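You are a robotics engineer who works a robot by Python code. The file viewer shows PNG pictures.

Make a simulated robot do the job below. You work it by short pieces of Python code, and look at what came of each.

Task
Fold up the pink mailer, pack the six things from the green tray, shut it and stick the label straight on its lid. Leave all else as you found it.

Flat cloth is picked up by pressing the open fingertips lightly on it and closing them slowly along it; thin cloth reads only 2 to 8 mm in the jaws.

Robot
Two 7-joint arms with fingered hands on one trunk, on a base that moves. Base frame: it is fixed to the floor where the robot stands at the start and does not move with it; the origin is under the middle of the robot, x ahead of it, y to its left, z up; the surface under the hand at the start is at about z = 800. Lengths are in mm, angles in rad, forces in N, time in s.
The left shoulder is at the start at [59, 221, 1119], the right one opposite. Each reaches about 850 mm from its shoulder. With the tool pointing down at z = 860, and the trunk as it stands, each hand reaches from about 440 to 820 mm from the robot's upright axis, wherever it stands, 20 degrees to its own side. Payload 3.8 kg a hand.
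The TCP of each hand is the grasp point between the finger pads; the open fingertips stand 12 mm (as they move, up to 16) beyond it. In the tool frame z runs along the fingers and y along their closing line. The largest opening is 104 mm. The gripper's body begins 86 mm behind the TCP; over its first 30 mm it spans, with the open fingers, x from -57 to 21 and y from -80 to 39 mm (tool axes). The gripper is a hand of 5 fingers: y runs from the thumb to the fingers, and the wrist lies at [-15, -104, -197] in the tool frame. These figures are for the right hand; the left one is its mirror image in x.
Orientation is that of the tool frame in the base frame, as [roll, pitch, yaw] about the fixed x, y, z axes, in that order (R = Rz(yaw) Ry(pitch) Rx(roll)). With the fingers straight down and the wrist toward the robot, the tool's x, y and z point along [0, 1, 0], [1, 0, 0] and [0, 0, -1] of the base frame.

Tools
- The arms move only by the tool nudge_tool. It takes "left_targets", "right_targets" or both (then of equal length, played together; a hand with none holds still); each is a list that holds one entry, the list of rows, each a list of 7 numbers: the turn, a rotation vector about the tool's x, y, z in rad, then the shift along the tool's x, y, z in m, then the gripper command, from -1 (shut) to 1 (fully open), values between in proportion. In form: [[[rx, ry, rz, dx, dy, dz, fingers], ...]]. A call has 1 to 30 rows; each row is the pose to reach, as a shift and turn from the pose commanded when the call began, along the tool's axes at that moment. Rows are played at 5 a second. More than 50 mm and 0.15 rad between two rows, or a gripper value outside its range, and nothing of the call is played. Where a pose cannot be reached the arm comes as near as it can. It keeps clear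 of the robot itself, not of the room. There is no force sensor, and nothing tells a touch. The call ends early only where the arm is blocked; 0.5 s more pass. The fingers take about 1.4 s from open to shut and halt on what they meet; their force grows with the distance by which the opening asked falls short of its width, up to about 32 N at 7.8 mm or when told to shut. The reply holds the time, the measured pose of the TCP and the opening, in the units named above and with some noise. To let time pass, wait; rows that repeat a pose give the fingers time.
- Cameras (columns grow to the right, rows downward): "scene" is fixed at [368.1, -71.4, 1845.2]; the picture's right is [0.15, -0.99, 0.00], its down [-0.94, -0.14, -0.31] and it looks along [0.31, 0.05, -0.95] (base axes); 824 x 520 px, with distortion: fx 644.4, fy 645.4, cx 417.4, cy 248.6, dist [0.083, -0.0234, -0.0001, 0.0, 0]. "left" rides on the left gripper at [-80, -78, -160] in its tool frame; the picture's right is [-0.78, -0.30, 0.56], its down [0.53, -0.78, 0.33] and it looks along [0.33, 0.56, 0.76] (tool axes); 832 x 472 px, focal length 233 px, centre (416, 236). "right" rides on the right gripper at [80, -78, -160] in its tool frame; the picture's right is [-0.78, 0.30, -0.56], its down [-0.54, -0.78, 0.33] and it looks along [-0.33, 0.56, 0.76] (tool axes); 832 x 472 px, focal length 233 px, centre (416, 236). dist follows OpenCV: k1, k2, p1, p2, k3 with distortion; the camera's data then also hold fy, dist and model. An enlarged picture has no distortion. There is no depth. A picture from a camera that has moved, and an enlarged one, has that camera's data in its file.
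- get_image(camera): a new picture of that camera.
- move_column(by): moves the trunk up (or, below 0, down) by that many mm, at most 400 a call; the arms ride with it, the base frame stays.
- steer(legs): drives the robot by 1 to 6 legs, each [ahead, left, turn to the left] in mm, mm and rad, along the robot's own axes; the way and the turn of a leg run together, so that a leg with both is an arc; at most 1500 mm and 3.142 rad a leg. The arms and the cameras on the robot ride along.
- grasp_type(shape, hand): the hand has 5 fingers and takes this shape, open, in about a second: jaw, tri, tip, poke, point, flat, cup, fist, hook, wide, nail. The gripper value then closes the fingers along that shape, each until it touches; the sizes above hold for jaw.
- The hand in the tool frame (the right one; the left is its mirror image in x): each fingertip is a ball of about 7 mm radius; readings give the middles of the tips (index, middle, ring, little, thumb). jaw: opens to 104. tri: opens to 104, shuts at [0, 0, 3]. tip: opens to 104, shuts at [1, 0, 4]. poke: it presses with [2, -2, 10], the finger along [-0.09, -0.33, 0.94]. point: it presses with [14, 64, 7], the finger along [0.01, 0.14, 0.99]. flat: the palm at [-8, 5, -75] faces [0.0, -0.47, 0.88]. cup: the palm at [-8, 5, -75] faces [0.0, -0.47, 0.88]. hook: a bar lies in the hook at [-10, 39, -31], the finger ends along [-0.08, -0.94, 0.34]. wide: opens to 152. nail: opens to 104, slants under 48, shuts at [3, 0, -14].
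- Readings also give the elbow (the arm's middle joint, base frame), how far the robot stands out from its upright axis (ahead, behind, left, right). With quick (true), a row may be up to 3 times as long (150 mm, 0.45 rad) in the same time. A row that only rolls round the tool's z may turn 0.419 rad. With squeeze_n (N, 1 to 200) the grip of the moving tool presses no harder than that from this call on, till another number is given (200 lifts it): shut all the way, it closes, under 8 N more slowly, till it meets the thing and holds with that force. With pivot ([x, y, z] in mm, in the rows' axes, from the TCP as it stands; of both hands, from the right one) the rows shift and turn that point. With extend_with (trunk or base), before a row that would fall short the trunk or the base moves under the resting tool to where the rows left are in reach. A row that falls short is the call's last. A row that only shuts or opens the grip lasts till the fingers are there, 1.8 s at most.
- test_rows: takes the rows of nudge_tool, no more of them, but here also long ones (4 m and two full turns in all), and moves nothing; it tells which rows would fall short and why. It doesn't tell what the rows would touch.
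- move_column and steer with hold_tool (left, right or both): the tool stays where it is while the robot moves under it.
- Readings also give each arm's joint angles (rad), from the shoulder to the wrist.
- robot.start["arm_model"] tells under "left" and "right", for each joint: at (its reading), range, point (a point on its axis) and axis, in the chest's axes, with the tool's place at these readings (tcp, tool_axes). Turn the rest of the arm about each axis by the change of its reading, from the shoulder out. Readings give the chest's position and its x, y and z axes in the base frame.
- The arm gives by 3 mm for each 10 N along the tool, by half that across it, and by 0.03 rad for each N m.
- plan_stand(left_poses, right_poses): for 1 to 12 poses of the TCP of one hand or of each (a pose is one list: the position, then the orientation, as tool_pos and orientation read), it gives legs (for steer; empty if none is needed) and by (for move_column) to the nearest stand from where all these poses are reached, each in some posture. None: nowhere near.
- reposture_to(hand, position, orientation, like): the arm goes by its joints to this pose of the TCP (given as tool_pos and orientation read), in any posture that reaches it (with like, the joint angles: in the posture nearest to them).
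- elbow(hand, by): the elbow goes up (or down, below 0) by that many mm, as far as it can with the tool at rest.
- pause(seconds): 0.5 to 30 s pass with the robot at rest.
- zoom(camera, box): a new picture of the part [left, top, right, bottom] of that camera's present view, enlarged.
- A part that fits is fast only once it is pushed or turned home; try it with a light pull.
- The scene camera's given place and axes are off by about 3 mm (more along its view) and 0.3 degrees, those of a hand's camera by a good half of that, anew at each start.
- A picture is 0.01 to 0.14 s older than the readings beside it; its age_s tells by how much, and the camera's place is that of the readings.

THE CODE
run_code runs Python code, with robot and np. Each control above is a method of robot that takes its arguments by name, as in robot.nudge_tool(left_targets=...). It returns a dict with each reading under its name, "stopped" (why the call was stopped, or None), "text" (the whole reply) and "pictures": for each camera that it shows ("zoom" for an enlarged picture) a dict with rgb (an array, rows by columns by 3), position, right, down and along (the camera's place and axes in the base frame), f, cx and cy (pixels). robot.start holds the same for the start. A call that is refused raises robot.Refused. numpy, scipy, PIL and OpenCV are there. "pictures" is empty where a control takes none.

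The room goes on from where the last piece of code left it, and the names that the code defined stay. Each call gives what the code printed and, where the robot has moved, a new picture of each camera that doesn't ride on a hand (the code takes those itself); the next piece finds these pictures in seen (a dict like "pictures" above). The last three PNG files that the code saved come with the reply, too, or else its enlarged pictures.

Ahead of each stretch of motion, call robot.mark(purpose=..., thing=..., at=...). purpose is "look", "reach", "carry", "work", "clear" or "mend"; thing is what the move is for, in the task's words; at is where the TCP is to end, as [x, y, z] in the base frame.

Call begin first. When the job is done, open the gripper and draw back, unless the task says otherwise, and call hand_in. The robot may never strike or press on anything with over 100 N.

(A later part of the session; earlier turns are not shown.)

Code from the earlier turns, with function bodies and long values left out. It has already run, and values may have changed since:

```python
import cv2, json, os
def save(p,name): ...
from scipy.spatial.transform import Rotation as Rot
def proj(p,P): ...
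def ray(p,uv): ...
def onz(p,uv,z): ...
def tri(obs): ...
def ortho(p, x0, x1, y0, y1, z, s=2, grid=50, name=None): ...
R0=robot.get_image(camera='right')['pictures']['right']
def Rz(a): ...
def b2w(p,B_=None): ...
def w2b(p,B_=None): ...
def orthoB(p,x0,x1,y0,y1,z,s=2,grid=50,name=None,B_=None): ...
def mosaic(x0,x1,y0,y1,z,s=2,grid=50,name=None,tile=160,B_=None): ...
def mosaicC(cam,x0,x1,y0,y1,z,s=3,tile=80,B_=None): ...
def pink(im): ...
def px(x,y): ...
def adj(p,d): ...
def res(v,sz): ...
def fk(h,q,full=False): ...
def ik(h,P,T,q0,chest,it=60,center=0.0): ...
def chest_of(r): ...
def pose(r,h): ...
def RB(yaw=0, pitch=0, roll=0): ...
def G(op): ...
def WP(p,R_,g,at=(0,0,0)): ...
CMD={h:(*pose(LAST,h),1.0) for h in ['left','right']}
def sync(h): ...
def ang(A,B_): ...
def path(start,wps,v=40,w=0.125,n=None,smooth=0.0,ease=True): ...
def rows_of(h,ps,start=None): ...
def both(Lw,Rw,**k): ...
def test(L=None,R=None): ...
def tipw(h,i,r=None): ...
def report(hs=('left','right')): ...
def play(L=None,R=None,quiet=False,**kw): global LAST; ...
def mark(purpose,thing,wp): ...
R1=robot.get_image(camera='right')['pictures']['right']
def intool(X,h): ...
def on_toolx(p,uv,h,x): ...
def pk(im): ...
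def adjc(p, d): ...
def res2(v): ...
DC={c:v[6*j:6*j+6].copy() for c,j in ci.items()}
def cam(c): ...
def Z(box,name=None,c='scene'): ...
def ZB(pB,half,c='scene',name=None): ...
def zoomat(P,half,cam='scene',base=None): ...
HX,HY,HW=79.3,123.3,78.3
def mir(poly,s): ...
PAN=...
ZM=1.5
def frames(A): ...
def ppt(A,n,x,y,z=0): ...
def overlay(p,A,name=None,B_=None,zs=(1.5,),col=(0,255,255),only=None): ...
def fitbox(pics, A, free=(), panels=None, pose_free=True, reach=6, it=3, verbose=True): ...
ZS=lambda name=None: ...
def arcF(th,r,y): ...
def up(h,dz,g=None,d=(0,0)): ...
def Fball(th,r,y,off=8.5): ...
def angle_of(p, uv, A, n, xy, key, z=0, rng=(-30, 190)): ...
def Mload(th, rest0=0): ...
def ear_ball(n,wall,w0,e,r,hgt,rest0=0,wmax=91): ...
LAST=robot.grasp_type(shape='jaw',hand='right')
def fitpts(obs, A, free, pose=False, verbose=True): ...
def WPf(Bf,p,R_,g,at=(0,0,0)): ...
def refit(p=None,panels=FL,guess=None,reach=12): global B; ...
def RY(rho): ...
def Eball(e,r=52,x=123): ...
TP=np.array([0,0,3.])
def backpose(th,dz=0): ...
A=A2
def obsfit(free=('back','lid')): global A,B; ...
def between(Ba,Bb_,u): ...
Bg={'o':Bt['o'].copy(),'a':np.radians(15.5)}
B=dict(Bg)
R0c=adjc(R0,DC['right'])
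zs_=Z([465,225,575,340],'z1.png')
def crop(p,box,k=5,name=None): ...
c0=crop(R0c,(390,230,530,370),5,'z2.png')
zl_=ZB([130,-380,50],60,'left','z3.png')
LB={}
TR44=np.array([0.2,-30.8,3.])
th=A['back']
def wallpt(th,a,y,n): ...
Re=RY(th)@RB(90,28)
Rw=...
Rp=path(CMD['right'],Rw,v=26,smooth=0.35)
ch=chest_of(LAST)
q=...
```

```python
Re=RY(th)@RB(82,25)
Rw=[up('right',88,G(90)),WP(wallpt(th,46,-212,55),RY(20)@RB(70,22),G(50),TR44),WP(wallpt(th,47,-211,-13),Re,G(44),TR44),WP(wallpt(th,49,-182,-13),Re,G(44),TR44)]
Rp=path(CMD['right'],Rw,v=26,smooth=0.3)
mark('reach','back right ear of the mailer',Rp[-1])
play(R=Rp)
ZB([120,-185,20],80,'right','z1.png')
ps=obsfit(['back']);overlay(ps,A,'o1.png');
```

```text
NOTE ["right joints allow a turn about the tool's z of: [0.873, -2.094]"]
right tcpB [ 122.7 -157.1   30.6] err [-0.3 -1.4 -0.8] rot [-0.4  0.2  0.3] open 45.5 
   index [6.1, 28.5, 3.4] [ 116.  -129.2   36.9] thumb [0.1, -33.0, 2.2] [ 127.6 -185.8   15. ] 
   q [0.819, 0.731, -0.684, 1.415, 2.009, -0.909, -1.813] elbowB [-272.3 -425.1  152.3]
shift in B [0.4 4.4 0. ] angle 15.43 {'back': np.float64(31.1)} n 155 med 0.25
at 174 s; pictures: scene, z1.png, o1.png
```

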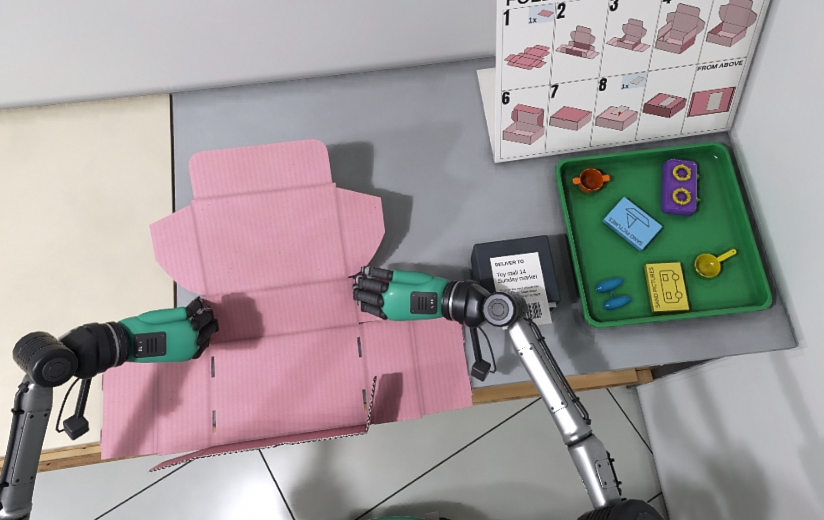

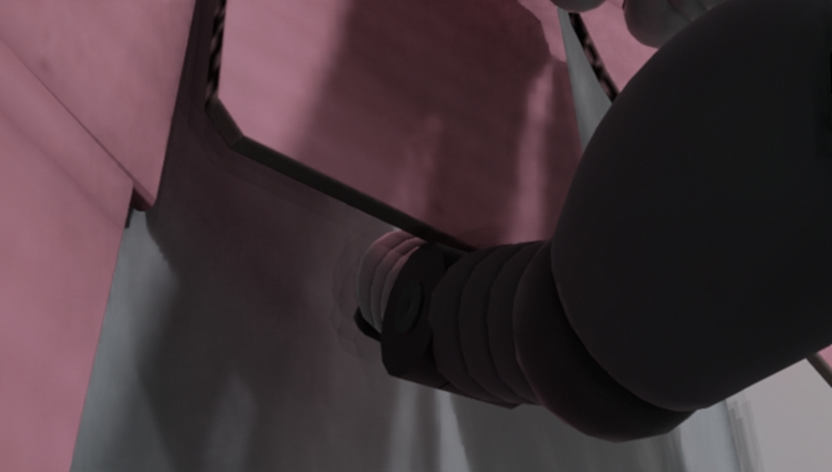

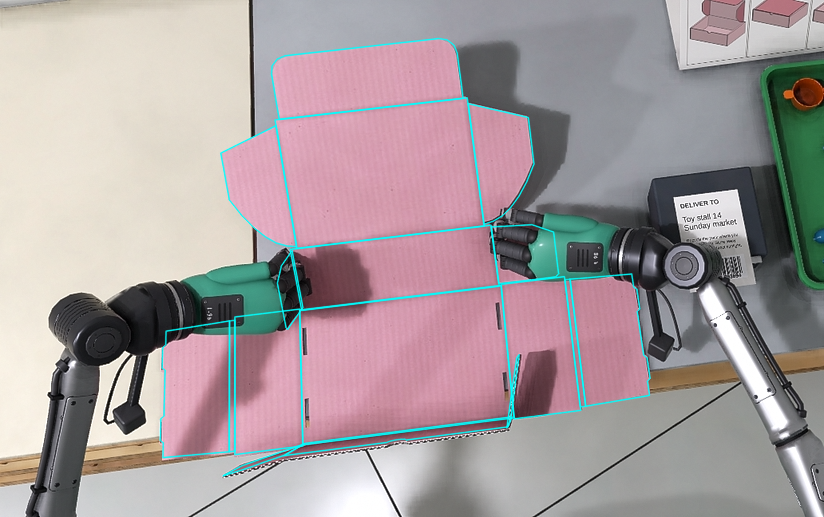

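```python
sync('left')
Pl0=w2b(CMD['left'][0]);Tl0=Rz(-B['a'])@CMD['left'][1]
Lw=[WP(Pl0+[0,3,0],Tl0,G(40)),WP(Pl0+[-28,4,52],Tl0,G(60)),WP([10,60,100],RB(-52),1),WP([-3,45,18],RB(-45),1)]
Lp=path(CMD['left'],Lw,v=28,smooth=0.35)
Lp+=path(Lp[-1],[WP([-3,45,5],RB(-45),1)],n=3)
test(Lp)
mark('reach','pink mailer',Lp[-1])
play(Lp)
ZB([120,-185,20],80,'right','z1.png')
ps=obsfit(['back']);ps=obsfit(['back','lid']);overlay(ps,A,'o1.png');report(['right'])
```

```text
every row is in reach
left fingertips at the last pose, as now bent (base frame): [[443.0, 187.0, 803.0], [450.0, 204.0, 804.0], [456.0, 218.0, 807.0], [463.0, 232.0, 819.0], [435.0, 198.0, 805.0]]
NOTE ["left joints allow a turn about the tool's z of: [3.316, -1.745]"]
left tcpB [-3.4 42.6 12.3] err [-0.4 -2.4  7.3] rot [-0.9 -0.8  0.2] open 97.7 
   index [-6.0, 58.2, 2.6] [33.8 -2.7 11. ] thumb [0.7, -59.7, 1.9] [-45.2  85.    9.1] 
   q [0.527, 0.531, -0.52, 2.053, 0.721, -1.351, -0.021] elbowB [-299.9  329.1   84.8]
shift in B [-5.3  1.8  0. ] angle 16.06 {'back': np.float64(23.4)} n 187 med 0.41
shift in B [ 0.2 -0.1  0. ] angle 16.04 {'back': np.float64(25.8), 'lid': np.float64(-6.6)} n 187 med 0.29
right tcpB [ 127.5 -163.4   31.5] err [ 0.4 -1.1  0.1] rot [-0.4  0.2  0.3] open 44.6 
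   index [6.1, 28.5, 3.4] [ 120.9 -135.5   37.8] thumb [0.4, -31.2, 2.3] [ 131.9 -190.5   16.4] 
   q [0.817, 0.73, -0.684, 1.41, 2.011, -0.911, -1.819] elbowB [-270.1 -429.8  150.4]
at 179 s; pictures: scene, z1.png, o1.png
```

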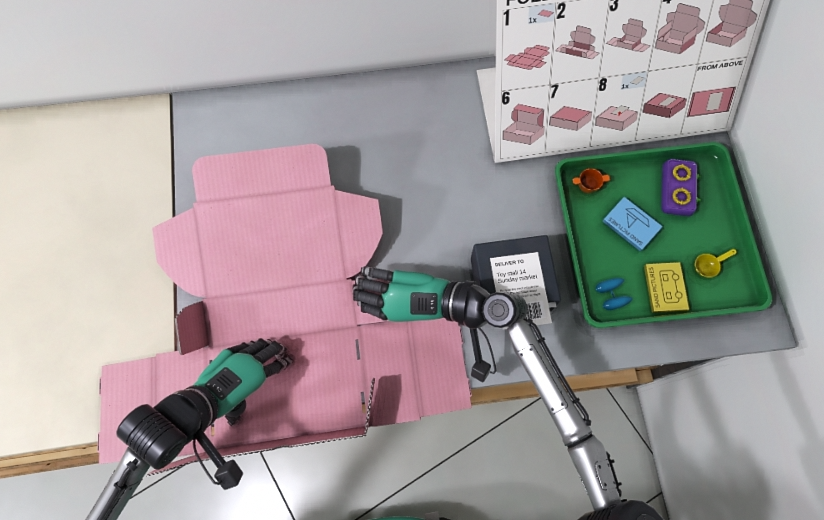

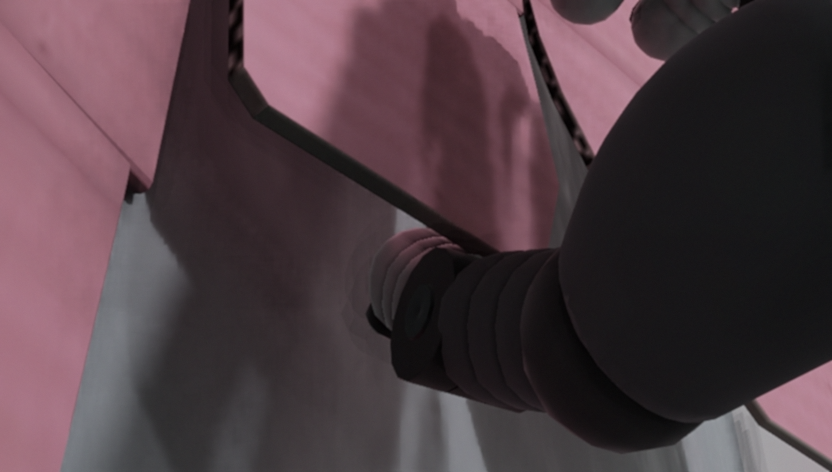

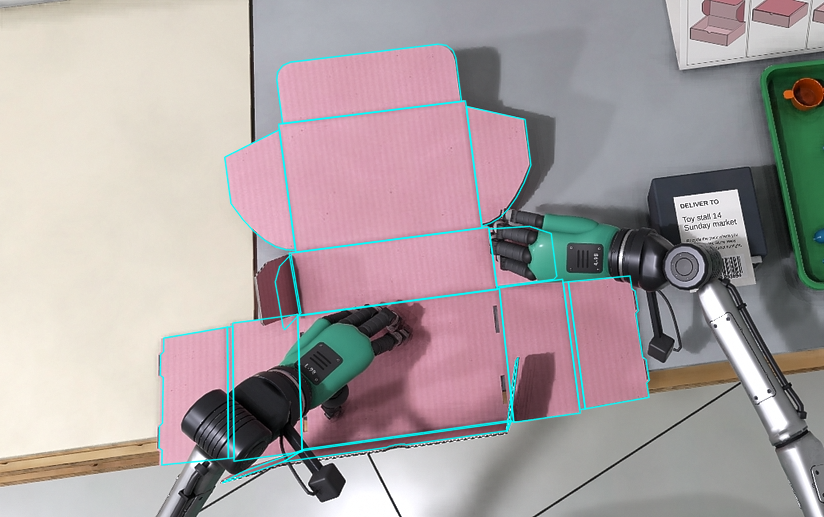

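```python
sync('right')
def ebR_pose(e,th,a=39,r=53):
    P=ppt({'back':th,'ebR':e},'ebR',HX+a,-(120.8+r),-8.5)
    return WP(P,RY(th)@RB(np.interp(e,[20,90],[82,88]),np.interp(e,[20,80,142],[25,12,10])),G(np.interp(e,[60,130],[44,28])),[0.2,-np.interp(e,[60,130],[31,23]),3])
thf=lambda e: np.interp(e,[15,60,90,143],[27,28,25,16])
Rw=[ebR_pose(e,thf(e),np.interp(e,[16,50],[46,39]),np.interp(e,[16,50],[62,53])) for e in list(range(16,141,8))+[143]]
Rp=path(CMD['right'],Rw,v=16,w=0.1)
Rw2=[ebR_pose(e,16) for e in (130,115,100,85,70)]
Rp2=path(Rp[-1],Rw2+[(Rw2[-1][0]+Rz(B['a'])@[-22,-8,42],Rw2[-1][1],G(44))],v=22,smooth=0.3)
test(R=Rp+Rp2)
mark('work','back right ear of the mailer',Rp[-1])
play(R=Rp);pl1=cam('left')
mark('clear','back right ear of the mailer',Rp2[-1])
play(R=Rp2)
overlay(pl1,{**A,'back':16,'ebR':143},'o2.png',only=['back','ebR'])
A.update(back=15,ebR=72,ebL=70)
ps=obsfit(['back']);ps=obsfit(['back','lid']);overlay(ps,A,'o1.png')
overlay(cam('left'),A,'o3.png',only=['back','ebR','efR','ebL']);
```

```text
every row is in reach
right fingertips at the last pose, as now bent (base frame): [[550.0, 83.0, 911.0], [566.0, 86.0, 916.0], [580.0, 89.0, 924.0], [592.0, 90.0, 940.0], [572.0, 28.0, 899.0]]
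NOTE ["right joints allow a turn about the tool's z of: [2.967, -2.269]"]
right tcpB [105.5 -60.7  56. ] err [ 0.4  0.7 -0.4] rot [-0.1 -0.3  0.1] open 29.8 
   index [5.8, 20.6, 4.3] [100.8 -39.5  53.9] thumb [0.5, -22.1, 4.0] [106.6 -81.8  48.2] 
   q [1.159, 0.574, -1.0, 1.48, 1.578, -1.018, -1.068] elbowB [-200.6 -387.4  192. ]
NOTE ["right joints allow a turn about the tool's z of: [2.618, -2.269]"]
right tcpB [  81.2 -125.1  109. ] err [ 0.2  1.7 -0.7] rot [ 0.1 -0.1  0. ] open 43.6 
   index [5.8, 29.3, 3.9] [ 76.5 -95.4 111.2] thumb [0.2, -29.9, 3.2] [  82.2 -153.2   98.4] 
   q [1.112, 0.796, -0.867, 1.649, 1.758, -1.066, -1.103] elbowB [-236.  -440.3  207.3]
shift in B [-0.1  0.2  0. ] angle 16.07 {'back': np.float64(19.0)} n 161 med 0.34
shift in B [ 0.2 -0.4  0. ] angle 16.05 {'back': np.float64(22.2), 'lid': np.float64(-10.6)} n 166 med 0.23
at 189 s; pictures: scene, o2.png, o1.png, o3.png
```

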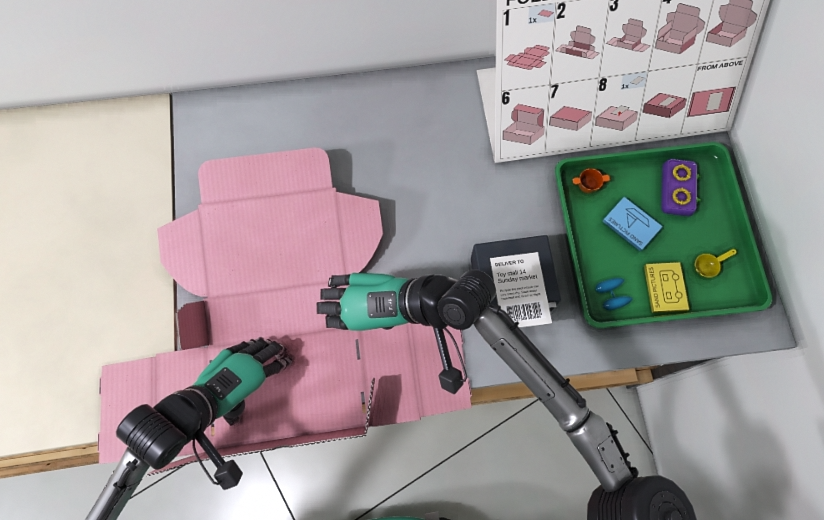

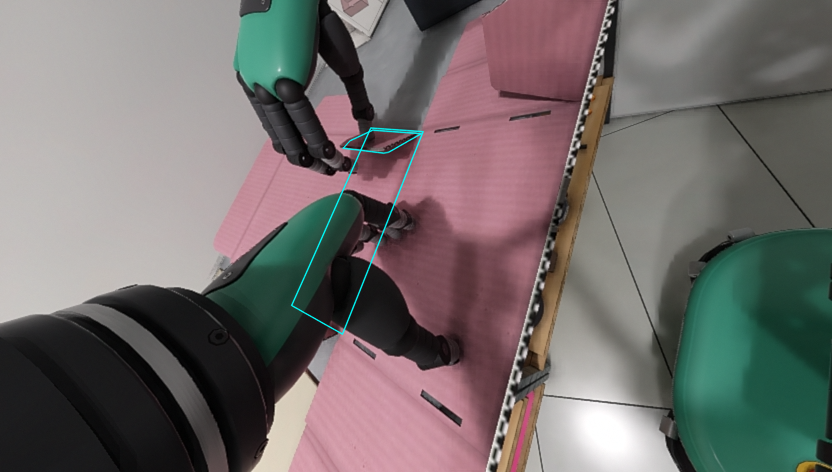

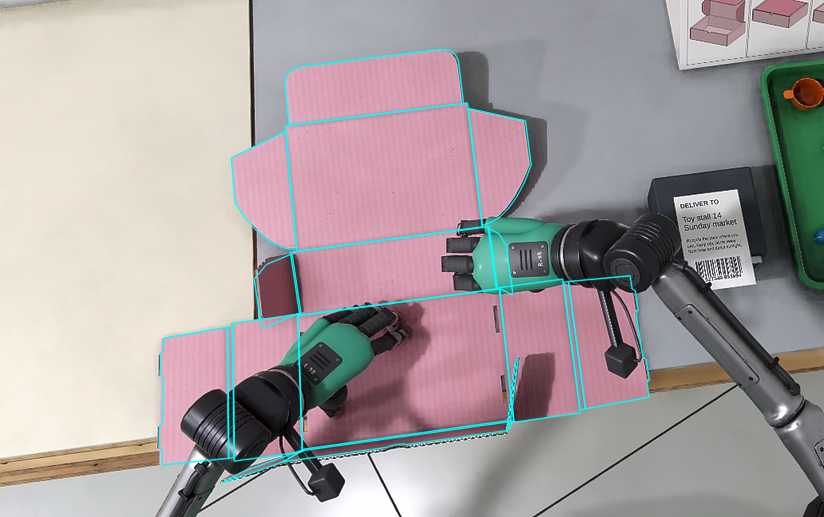

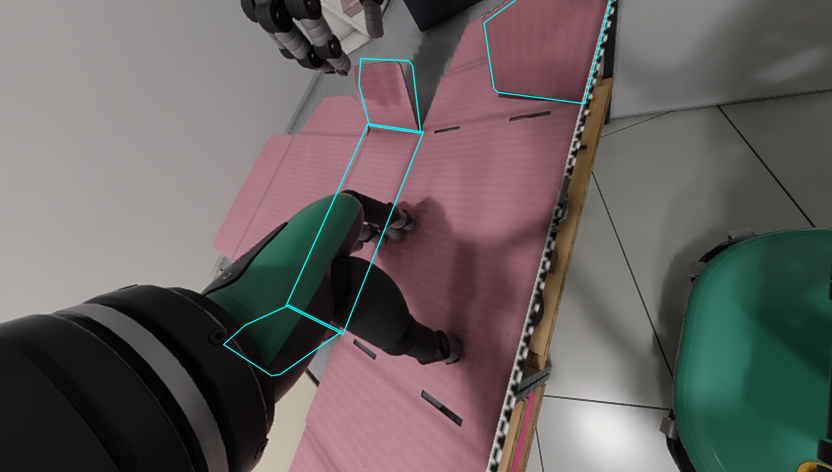

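```python
za=ZB([110,135,40],45,'scene','z1.png');zb=ZB([100,-135,40],70,'left','z2.png');zc=ZB([110,135,40],70,'right','z3.png')
```

```text
at 192 s; pictures: z1.png, z2.png, z3.png
```

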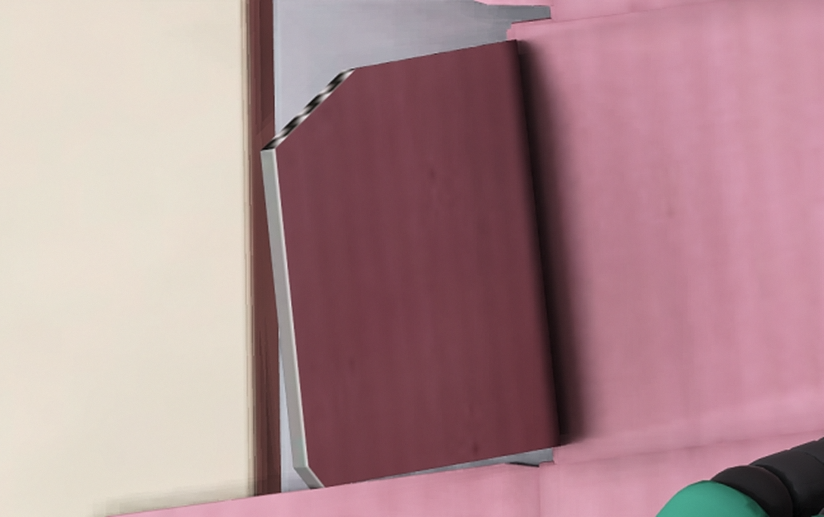

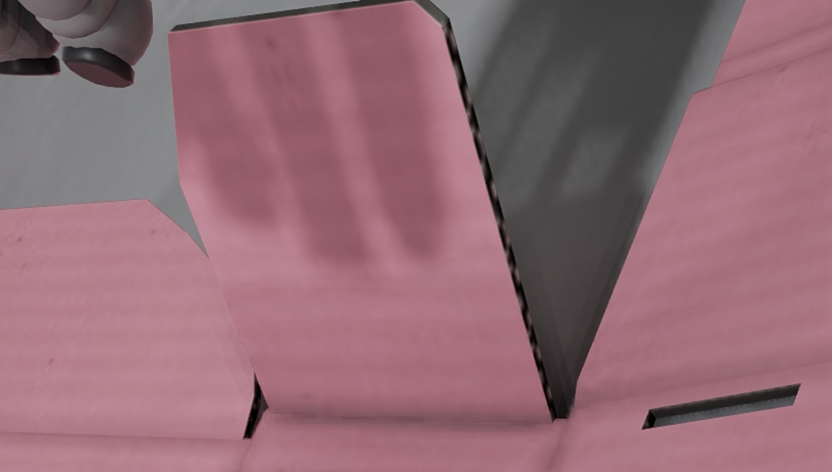

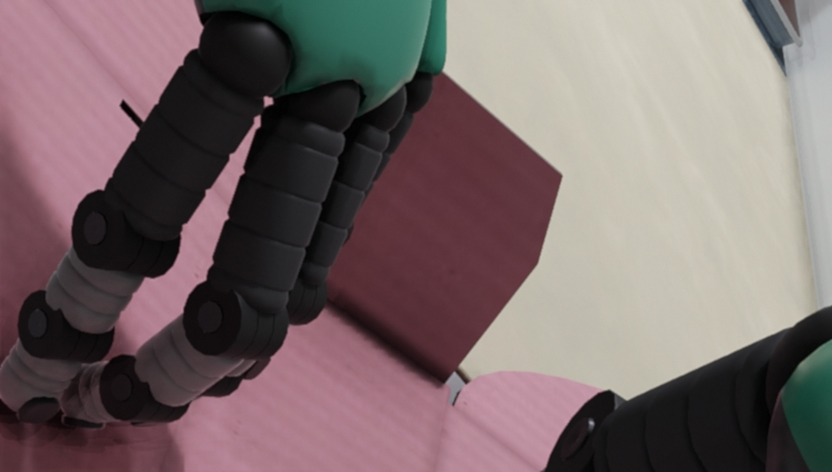

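```python
A=fitpts([(za,(275,150),'ebL',(139.7,195,1.5)),(za,(308,466),'ebL',(86,195,1.5)),(za,(355,69),'ebL',(152,170,1.5)),(zc,(560,177),'ebL',(139.7,195,1.5)),(zc,(538,264),'ebL',(152,170,1.5)),
 (zb,(169,32),'ebR',(139.7,-195,1.5)),(zb,(413,2),'ebR',(86,-195,1.5)),(zb,(181,182),'ebR',(152,-170,1.5))],A,['back','ebL','ebR'])
def earhand(th,e,beta,a=28,b=57,g=-1,out=0,dz=0):
    Rf,tf=frames({'back':th,'ebL':e})['ebL'];s_,c_=np.sin(np.radians(beta)),np.cos(np.radians(beta))
    Te=np.array([[c_,-s_,0],[0,0,1],[-s_,-c_,0]]).T
    P=Rf@(np.array([HX+a,120.8+b,0])-Te[:,2]*out)+tf+[0,0,dz]
    return WP(P,Rf@Te,g,TP)
th0,e0=A['back'],A['ebL']
sync('right')
Lw=[up('left',40),WP([45,95,125],RB(-65,5),G(70)),earhand(th0,e0,28,out=48,g=G(44)),earhand(th0,e0,28,g=G(30))]
Lp=path(CMD['left'],Lw,v=28,smooth=0.35)
def raise_pose(th,bias=7):
    return earhand(th,np.interp(th,[th0,50,88],[e0,85,100]),np.interp(th,[th0,55,88],[28,28,48]),dz=-bias*np.clip((th-th0+3)/12,0,1))
Lp2=path(Lp[-1],[raise_pose(t) for t in np.linspace(th0,88,19)],n=18)
Rp=path(CMD['right'],[WP([-40,-235,110],RB(60,25),G(44)),WP([-110,-268,25],RB(35,35),G(44),TR44)],n=len(Lp),smooth=0.5)
test(Lp+Lp2,Rp+[Rp[-1]]*len(Lp2))
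def show(h,ps,k=2):
    q=LAST[h+'_joint angles'];ch=chest_of(LAST);sg=1 if h=='right' else -1
    for i,ps_ in enumerate(ps):
        q,e1,e2,pts=ik(h,ps_[0],ps_[1],q,ch)
        if i%k==0 or i==len(ps)-1: print(w2b(ps_[0]),'wrist',w2b(pts[5]),'elb',w2b(pts[3]),'cam',w2b(ps_[0]+ps_[1]@[80*sg,-78,-160]),q.round(2).tolist(),round(e1,1))
show('left',Lp+Lp2,3)
```

```text
{'back': 14.4, 'ebL': 71.9, 'ebR': 75.8} shift [0. 0. 0.] 16.05 res [-0.2 -0.1  0.   0.9  0.6 -0.2 -0.7 -0.  -1.1  0.3  1.   1.4  2.5  1.8  1.5  0.9]
every row is in reach
left fingertips at the last pose, as now bent (base frame): [[464.0, 212.0, 822.0], [477.0, 217.0, 833.0], [486.0, 221.0, 846.0], [485.0, 225.0, 870.0], [416.0, 316.0, 827.0]]
right fingertips at the last pose, as now bent (base frame): [[445.0, -92.0, 859.0], [458.0, -103.0, 859.0], [470.0, -115.0, 862.0], [479.0, -129.0, 873.0], [419.0, -134.0, 826.0]]
[ 2.4 43.4 13.5] wrist [-60.1 128.6 210.8] elb [-292.1  327.4   88. ] cam [-109.3   43.2  173.5] [0.54, 0.53, -0.53, 2.04, 0.73, -1.38, -0.02] 0.1
[21.5 66.5 80.7] wrist [-31.4 166.6 273.8] elb [-262.4  336.8  112.3] cam [-92.2  88.4 237.9] [0.68, 0.56, -0.42, 2.0, 0.99, -1.48, -0.2] 0.0
[ 54.9 104.4 122.2] wrist [ 33.8 231.1 305.5] elb [-230.5  338.9  141.2] cam [-46.5 169.8 275.6] [0.85, 0.56, -0.33, 1.73, 1.32, -1.58, -0.59] 0.0
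[ 89.2 137.  112.8] wrist [130.  285.9 274.8] elb [-184.   311.8  179.2] cam [ 32.  249.8 261.4] [1.08, 0.46, -0.36, 1.15, 1.54, -1.79, -1.05] 0.1
[ 95.8 141.6  71.6] wrist [166.8 292.8 220.4] elb [-161.7  285.8  199.6] cam [ 64.  271.2 214. ] [1.19, 0.37, -0.43, 0.77, 1.55, -1.87, -1.35] 0.0
[ 93.7 139.3  63. ] wrist [164.8 290.5 211.9] elb [-164.   285.6  194.7] cam [ 61.9 268.9 205.4] [1.18, 0.37, -0.43, 0.78, 1.55, -1.86, -1.35] 0.0
[ 87.8 137.4  60.5] wrist [143.1 284.2 219.9] elb [-182.4  301.3  173.6] cam [ 41.6 262.  203.4] [1.07, 0.43, -0.41, 1.0, 1.54, -1.8, -1.31] 0.0
[ 72.6 132.6  59.6] wrist [ 84.4 268.  237.3] elb [-224.3  332.1  142.3] cam [ -9.9 244.3 196.7] [0.87, 0.54, -0.37, 1.42, 1.48, -1.64, -1.26] 0.0
[ 57.6 127.7  56.9] wrist [ 21.5 250.7 240.3] elb [-267.5  356.3  123. ] cam [-59.8 225.8 178.1] [0.68, 0.63, -0.32, 1.74, 1.36, -1.46, -1.23] 0.0
[ 40.9 121.2  48.7] wrist [-43.3 226.7 227.2] elb [-313.6  373.6  109.6] cam [-107.4  200.3  147.9] [0.48, 0.69, -0.29, 2.01, 1.15, -1.25, -1.16] 0.0
[ 23.6 111.6  29.2] wrist [-103.8  195.2  193. ] elb [-362.   373.4   92.8] cam [-149.4  162.3  103.9] [0.26, 0.69, -0.3, 2.2, 0.78, -1.06, -0.99] 0.0
[ 22.3 110.6  26.7] wrist [-109.5  192.5  188.2] elb [-367.8  371.8   90.3] cam [-152.9  158.5   98.3] [0.23, 0.68, -0.3, 2.21, 0.74, -1.03, -0.97] 0.2
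at 194 s; pictures: scene
```

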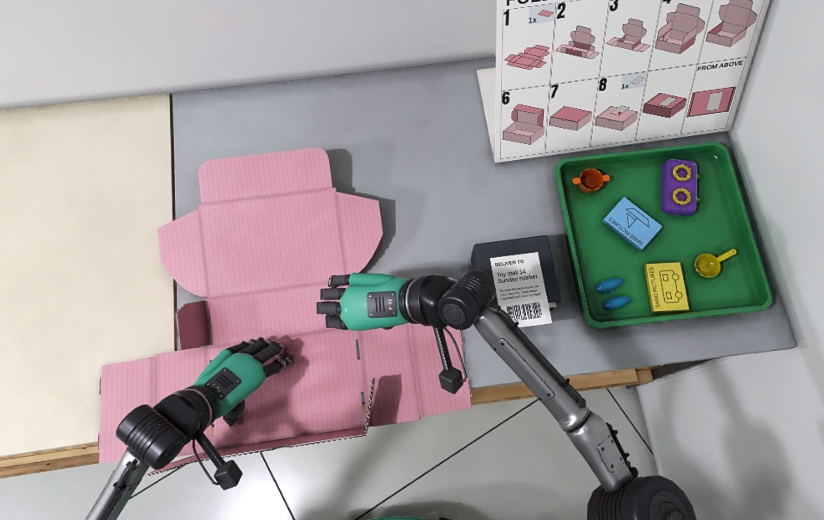

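```python
mark('reach','back left ear of the mailer',Lp[-1])
play(Lp+[(*Lp[-1][:2],-1.0)],Rp)
ps=obsfit(['back','lid']);overlay(ps,A,'o1.png')
overlay(ZB([95,138,50],90,'left'),A,'o2.png',only=['back','ebL']);overlay(cam('right'),A,'o3.png');
```

```text
NOTE ["left joints allow a turn about the tool's z of: [0.175, -3.84]", "right joints allow a turn about the tool's z of: [0.349, -3.84]"]
left tcpB [ 94.  137.1  65.3] err [ 0.3 -2.2  1.6] rot [-0.4 -0.1 -0. ] open 0.0 
   index [-7.2, 5.7, 5.4] [ 85.3 131.2  63.6] thumb [-2.2, -5.8, 2.9] [ 91.6 142.1  61.3] 
   q [1.159, 0.374, -0.401, 0.815, 1.539, -1.869, -1.332] elbowB [-165.3  283.6  189.3]
right tcpB [ -91.4 -254.8   45.9] err [-0.7 -0.2  0.8] rot [0.2 0.1 0.1] open 43.6 
   index [5.8, 29.3, 3.9] [ -73.2 -235.1   59.5] thumb [0.2, -29.9, 3.2] [-110.1 -267.6   26.1] 
   q [2.009, 1.983, -2.466, 2.405, 2.866, -0.063, -1.894] elbowB [-518.6 -518.2  269.5]
shift in B [ 6.3 -5.8  0. ] angle 18.13 {'back': np.float64(19.9), 'lid': np.float64(-21.7)} n 63 med 0.46
at 200 s; pictures: scene, o1.png, o2.png, o3.png
```

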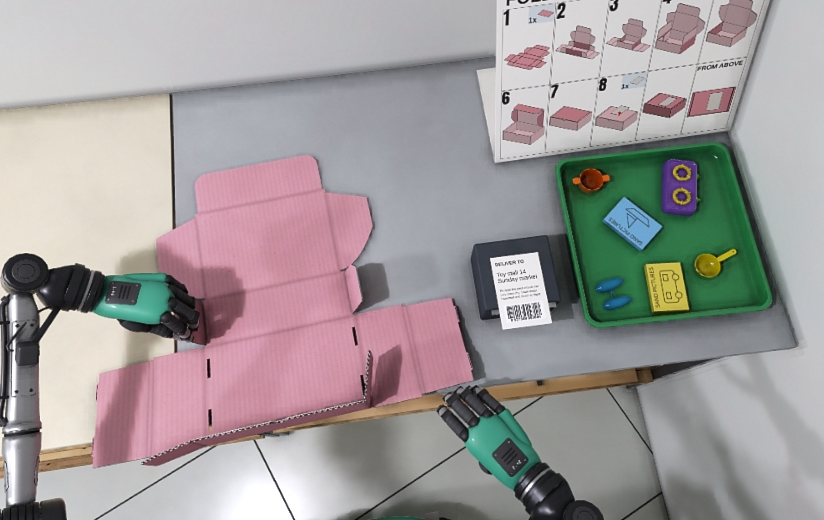

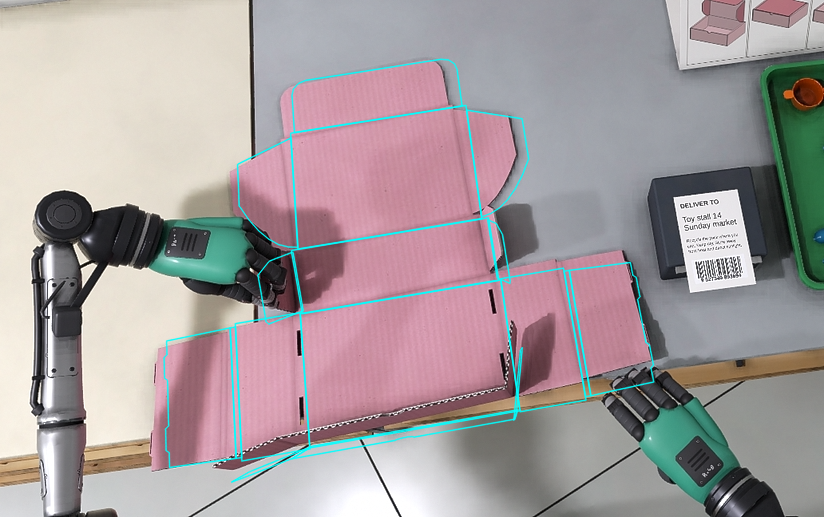

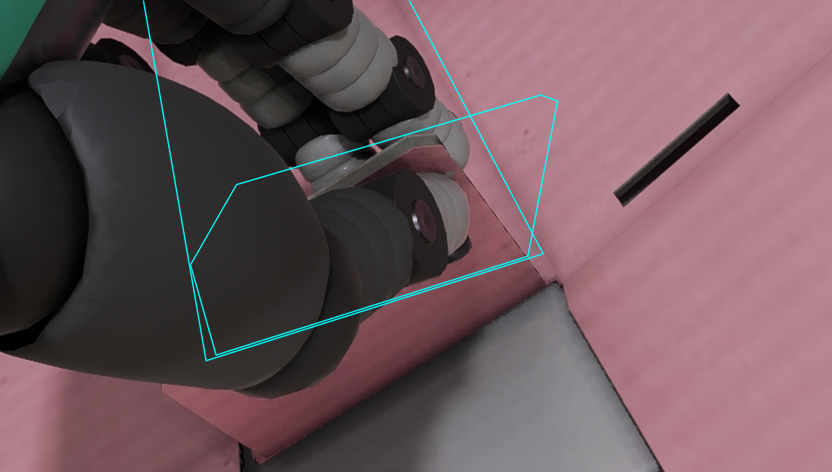

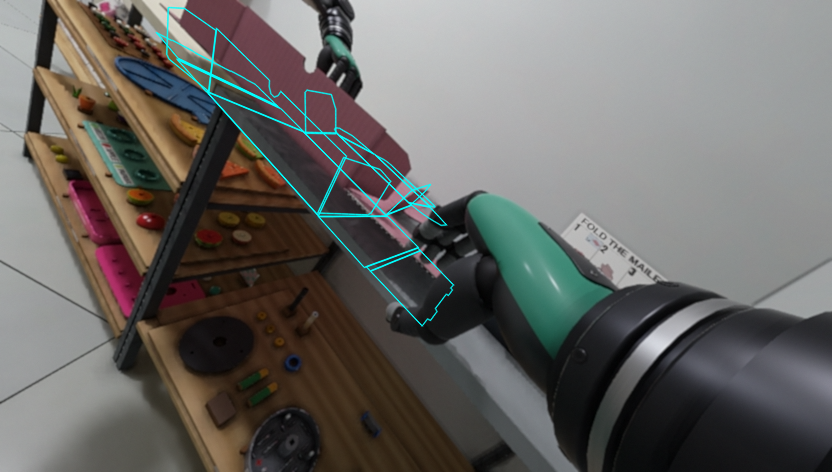

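```python
def frames(A):
    R1=Rot.from_euler('y',A.get('bp',0),degrees=True).as_matrix();c1=np.array([HX,0,0.])
    R2=Rot.from_euler('x',-A.get('br',0),degrees=True).as_matrix();c2=np.array([0,HY,0.])
    Rb=R1@R2;tb=R1@((c2-R2@c2)-c1)+c1+np.array([0,0,ZM+A.get('bz',0)])
    F={'base':(Rb,tb)}
    for n,(par,h,d,_) in PAN.items():
        if par is None: continue
        ax=np.cross([*d,0],[0,0,1.]);Ri=Rot.from_rotvec(ax*np.radians(A.get(n,0))).as_matrix();h3=np.array([*h,0.])
        Rp_,tp=F[par];F[n]=(Rp_@Ri,Rp_@(h3-Ri@h3)+tp)
    return F
ps=Z([80,110,500,500]);zl=ZB([95,138,50],90,'left');pr=cam('right');pl=cam('left')
obs=[(ps,(624,251),'iR',(73.5,-284.5,1.5)),(ps,(652,368),'iR',(-73.5,-284.5,1.5)),(ps,(151,470),'iL',(-73.5,284.5,1.5)),(ps,(157,350),'iL',(73.5,284.5,1.5)),
(ps,(452,107),'lid',(312.8,-112.7,1.5)),(ps,(281,136),'lid',(312.8,112.7,1.5)),(ps,(511,116),'wR',(281.5,-181.2,1.5)),(ps,(231,171),'wL',(281.5,181.2,1.5)),
(zl,(557,283),'base',(HX,HY,1.5)),(zl,(733,100),'base',(25.7,116.9,1.5)),(zl,(619,198),'base',(58.5,116.9,1.5)),
(zl,(412,146),'ebL',(86,195,-1.5)),(zl,(445,146),'ebL',(82.5,191,-1.5)),(zl,(258,462),'ebL',(155.3,120.8,-1.5)),(zl,(162,385),'ebL',(152,170,-1.5)),
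(pr,(308,57),'front',(-157.8,10.5,0)),(pr,(318,68),'front',(-157.8,-10.5,0))]
A2,B2=fitpts(obs,{**A,'back':14,'lid':-3,'bp':8,'br':0,'bz':0},['back','lid','bp','br','bz','ebL','front'],pose=True)
overlay(ps,A2,'o1.png',B_=B2);overlay(zl,A2,'o2.png',B_=B2,only=['back','ebL','base']);overlay(pr,A2,'o3.png',B_=B2)
Rf,tf=frames(A2)['ebL']
for i,n in ((0,'index'),(1,'middle'),(2,'ring'),(4,'thumb')): print(n,Rf.T@(w2b(tipw('left',i),B2)-tf)-[HX,120.8,0])
```

```text
{'back': 12.7, 'lid': -0.6, 'bp': 12.6, 'br': 0.8, 'bz': 5.4, 'ebL': 79.0, 'front': 85.8} shift [1.3 6.4 0. ] 19.74 res [-2.6  1.8 -2.3 -2.6 -0.7  0.7  0.7 -3.7  2.3 -3.3  1.3  2.3 -1.9  0.1 -0.  -0.8  0.6 -1.7  1.2 -0.8  0.1 -0.8  0.8 -0.4 -0.3 -0.5  2.  -1.6  0.   0.7 -1.3
  0.9  0.6 -0.2 -0.   0.1  0.1]
index [ 7.1 56.3  7.1]
middle [24.7 54.1  8.1]
ring [42.2 52.5  7.9]
thumb [14.1 56.2 -3.5]
at 200 s; pictures: o1.png, o2.png, o3.png
```

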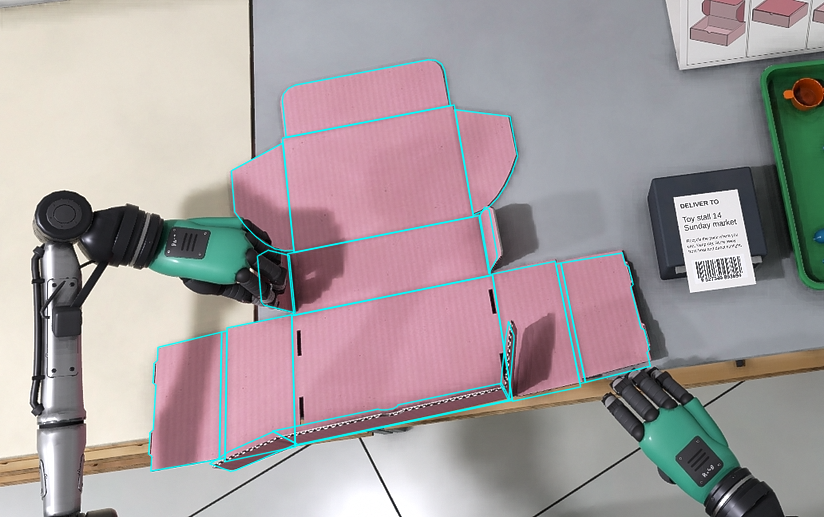

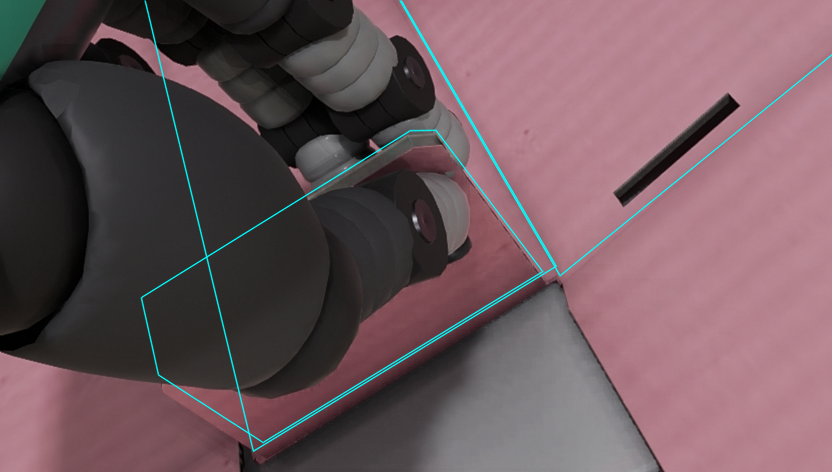

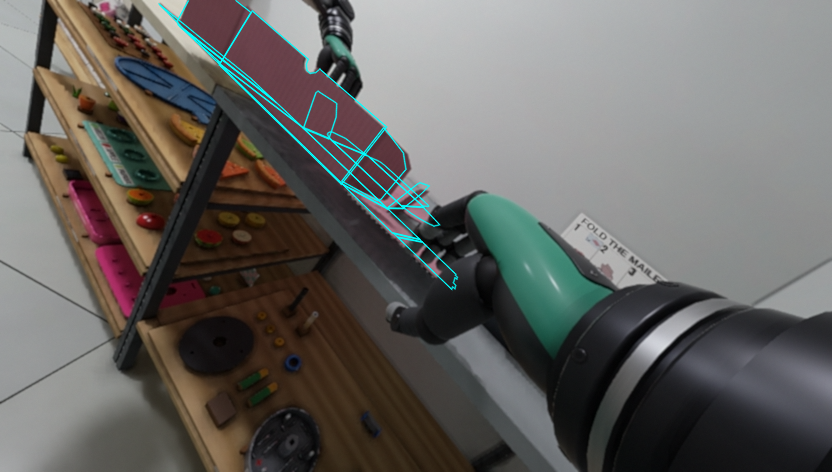

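```python
Bsq={'o':Bg['o'].copy(),'a':np.radians(15.5)}
A,B=A2,B2;sync('left')
Rf,tf=frames(A)['ebL']
adir=Rz(B['a'])@Rf[:,0]
P0,T0w,_=CMD['left'];P1=P0+13.5*adir
Lp=[(P0,T0w,G(14)),(P0+4*adir,T0w,G(14)),(P0+10*adir,T0w,G(14)),(P1,T0w,G(14)),(P1,T0w,-1.0)]
test(Lp)
mark('mend','back left ear of the mailer',Lp[-1])
play(Lp)
ps=Z([80,110,500,500]);overlay(ps,A,'o1.png');zl=ZB([95,138,50],90,'left');overlay(zl,A,'o2.png',only=['back','ebL','base'])
for i,n in ((0,'index'),(1,'middle'),(2,'ring'),(4,'thumb')): print(n,Rf.T@(w2b(tipw('left',i))-tf)-[HX,120.8,0])
```

```text
every row is in reach
left fingertips at the last pose, as now bent (base frame): [[508.0, 310.0, 864.0], [523.0, 314.0, 862.0], [542.0, 320.0, 860.0], [558.0, 325.0, 868.0], [511.0, 322.0, 862.0]]
NOTE ["left joints allow a turn about the tool's z of: [0.175, -3.665]"]
left tcpB [109.5 131.   64.3] err [ 0.7  0.4 -1. ] rot [ 0.1 -0.  -0. ] open 0.0 
   index [-6.2, 6.7, 3.6] [101.7 125.   64.3] thumb [-1.8, -4.7, 1.4] [108.1 135.4  61.9] 
   q [1.241, 0.337, -0.424, 0.663, 1.511, -1.868, -1.401] elbowB [-141.3  283.3  207.4]
index [22.6 57.   7.6]
middle [38.8 53.3  8.7]
ring [56.7 50.5  8. ]
thumb [28.9 56.7 -3.1]
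at 204 s; pictures: scene, o1.png, o2.png
```

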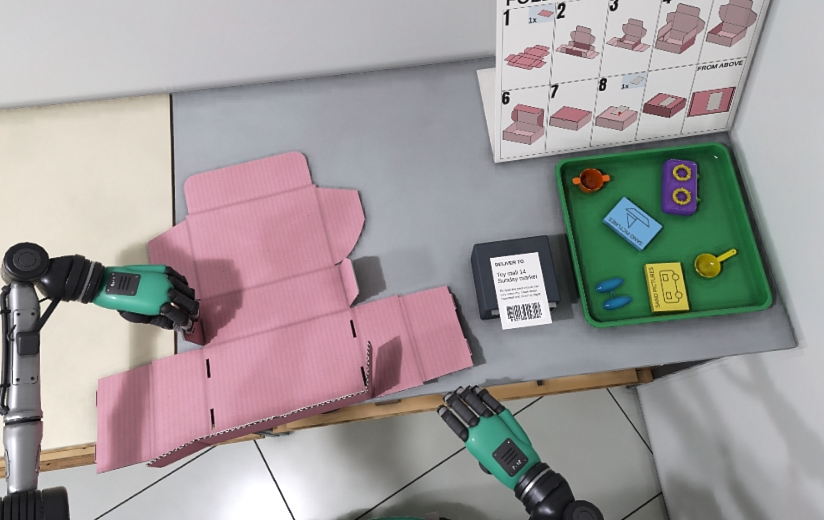

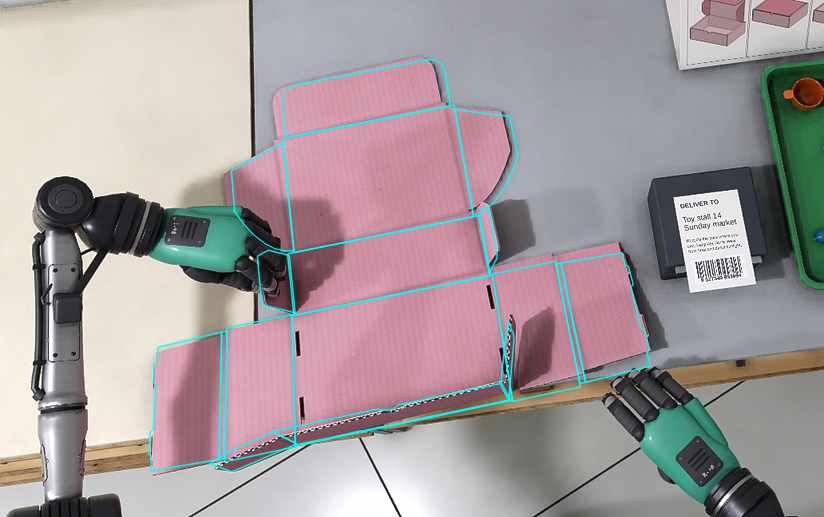

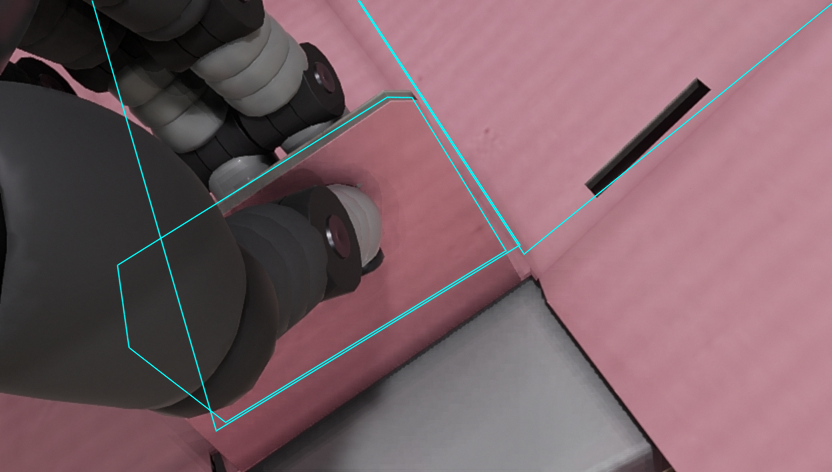

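```python
A.update(bz=0,br=0)
for k in range(2): B,A=fitbox([ps],A,free=['bp','back'],panels=['iR','oR','iL','oL','tuck','wL','wR','lid'],reach=10,it=4)
A=fitpts([(zl,(386,101),'ebL',(86,195,-1.5)),(zl,(417,100),'ebL',(82.5,191,-1.5)),(zl,(533,277),'base',(HX,HY,1.5)),(zl,(704,85),'base',(25.7,116.9,1.5))],A,['ebL'])
def inpanel(h,n):
    Rf,tf=frames(A)[n];P,T,_=CMD[h];return Rf.T@(w2b(P)-tf),Rf.T@Rz(-B['a'])@T
sync('left');GE=inpanel('left','ebL');print(GE[0]+GE[1]@TP-[HX,120.8,0],GE[1].round(2).tolist())
def byear(Bf,th,e,slip=0,dz=0,bp=0):
    Rf,tf=frames({'back':th,'ebL':e,'bp':bp})['ebL']
    Te=GE[1]@Rot.from_euler('y',-slip,degrees=True).as_matrix()
    return WPf(Bf,Rf@(GE[0]+GE[1]@TP)+tf+[0,0,dz],Rf@Te,-1,TP)
Lw=[byear(between(B,Bsq,u),np.interp(u,[0,0.6,1],[A['back'],A['back'],22]),A['ebL']+3*u,bp=np.interp(u,[0,0.6,1],[A['bp'],0,0])) for u in (0.2,0.4,0.6,0.8,1)]
Lp=path(CMD['left'],Lw,n=9)
test(Lp)
mark('work','back wall of the mailer',Lp[-1])
play(Lp)
B=dict(Bsq);A.update(bp=0,back=22,ebL=A['ebL']+3)
ps=obsfit(['back']);ps=obsfit(['back','lid']);overlay(ps,A,'o1.png');overlay(cam('left'),A,'o2.png');overlay(cam('right'),A,'o3.png');
```

```text
shift in B [ 6.8 -3.1  0. ] angle 22.14 {'bp': np.float64(12.1), 'back': np.float64(12.8)} n 195 med 0.17
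shift in B [-0.  0.  0.] angle 22.15 {'bp': np.float64(12.2), 'back': np.float64(12.8)} n 194 med 0.17
{'ebL': 83.9} shift [0. 0. 0.] 22.15 res [ 0.1  0.1 -1.1  0.6 -1.6 -1.4 -1.5  0.9]
[28.8 60.2 -1.8] [[0.94, -0.17, -0.28], [-0.25, 0.21, -0.95], [0.22, 0.96, 0.15]]
every row is in reach
left fingertips at the last pose, as now bent (base frame): [[498.0, 285.0, 869.0], [514.0, 290.0, 871.0], [530.0, 295.0, 876.0], [544.0, 295.0, 890.0], [502.0, 299.0, 869.0]]
NOTE ["left joints allow a turn about the tool's z of: [1.745, -2.793]"]
left tcpB [ 87.3 113.   71.9] err [-1.8  0.9  1. ] rot [ 0.   0.4 -0.1] open 0.0 
   index [-6.3, 8.1, 4.4] [ 78.7 106.8  68.2] thumb [-3.1, -5.1, 3.3] [ 86.5 118.   67.4] 
   q [0.99, 0.452, -0.387, 1.265, 1.475, -1.742, -1.415] elbowB [-176.2  331.5  155.5]
shift in B [ 7.  -1.9  0. ] angle 15.48 {'back': np.float64(19.0)} n 45 med 0.3
shift in B [-0.7 -0.1  0. ] angle 15.69 {'back': np.float64(16.9), 'lid': np.float64(14.1)} n 43 med 0.18
at 206 s; pictures: scene, o1.png, o2.png, o3.png
```

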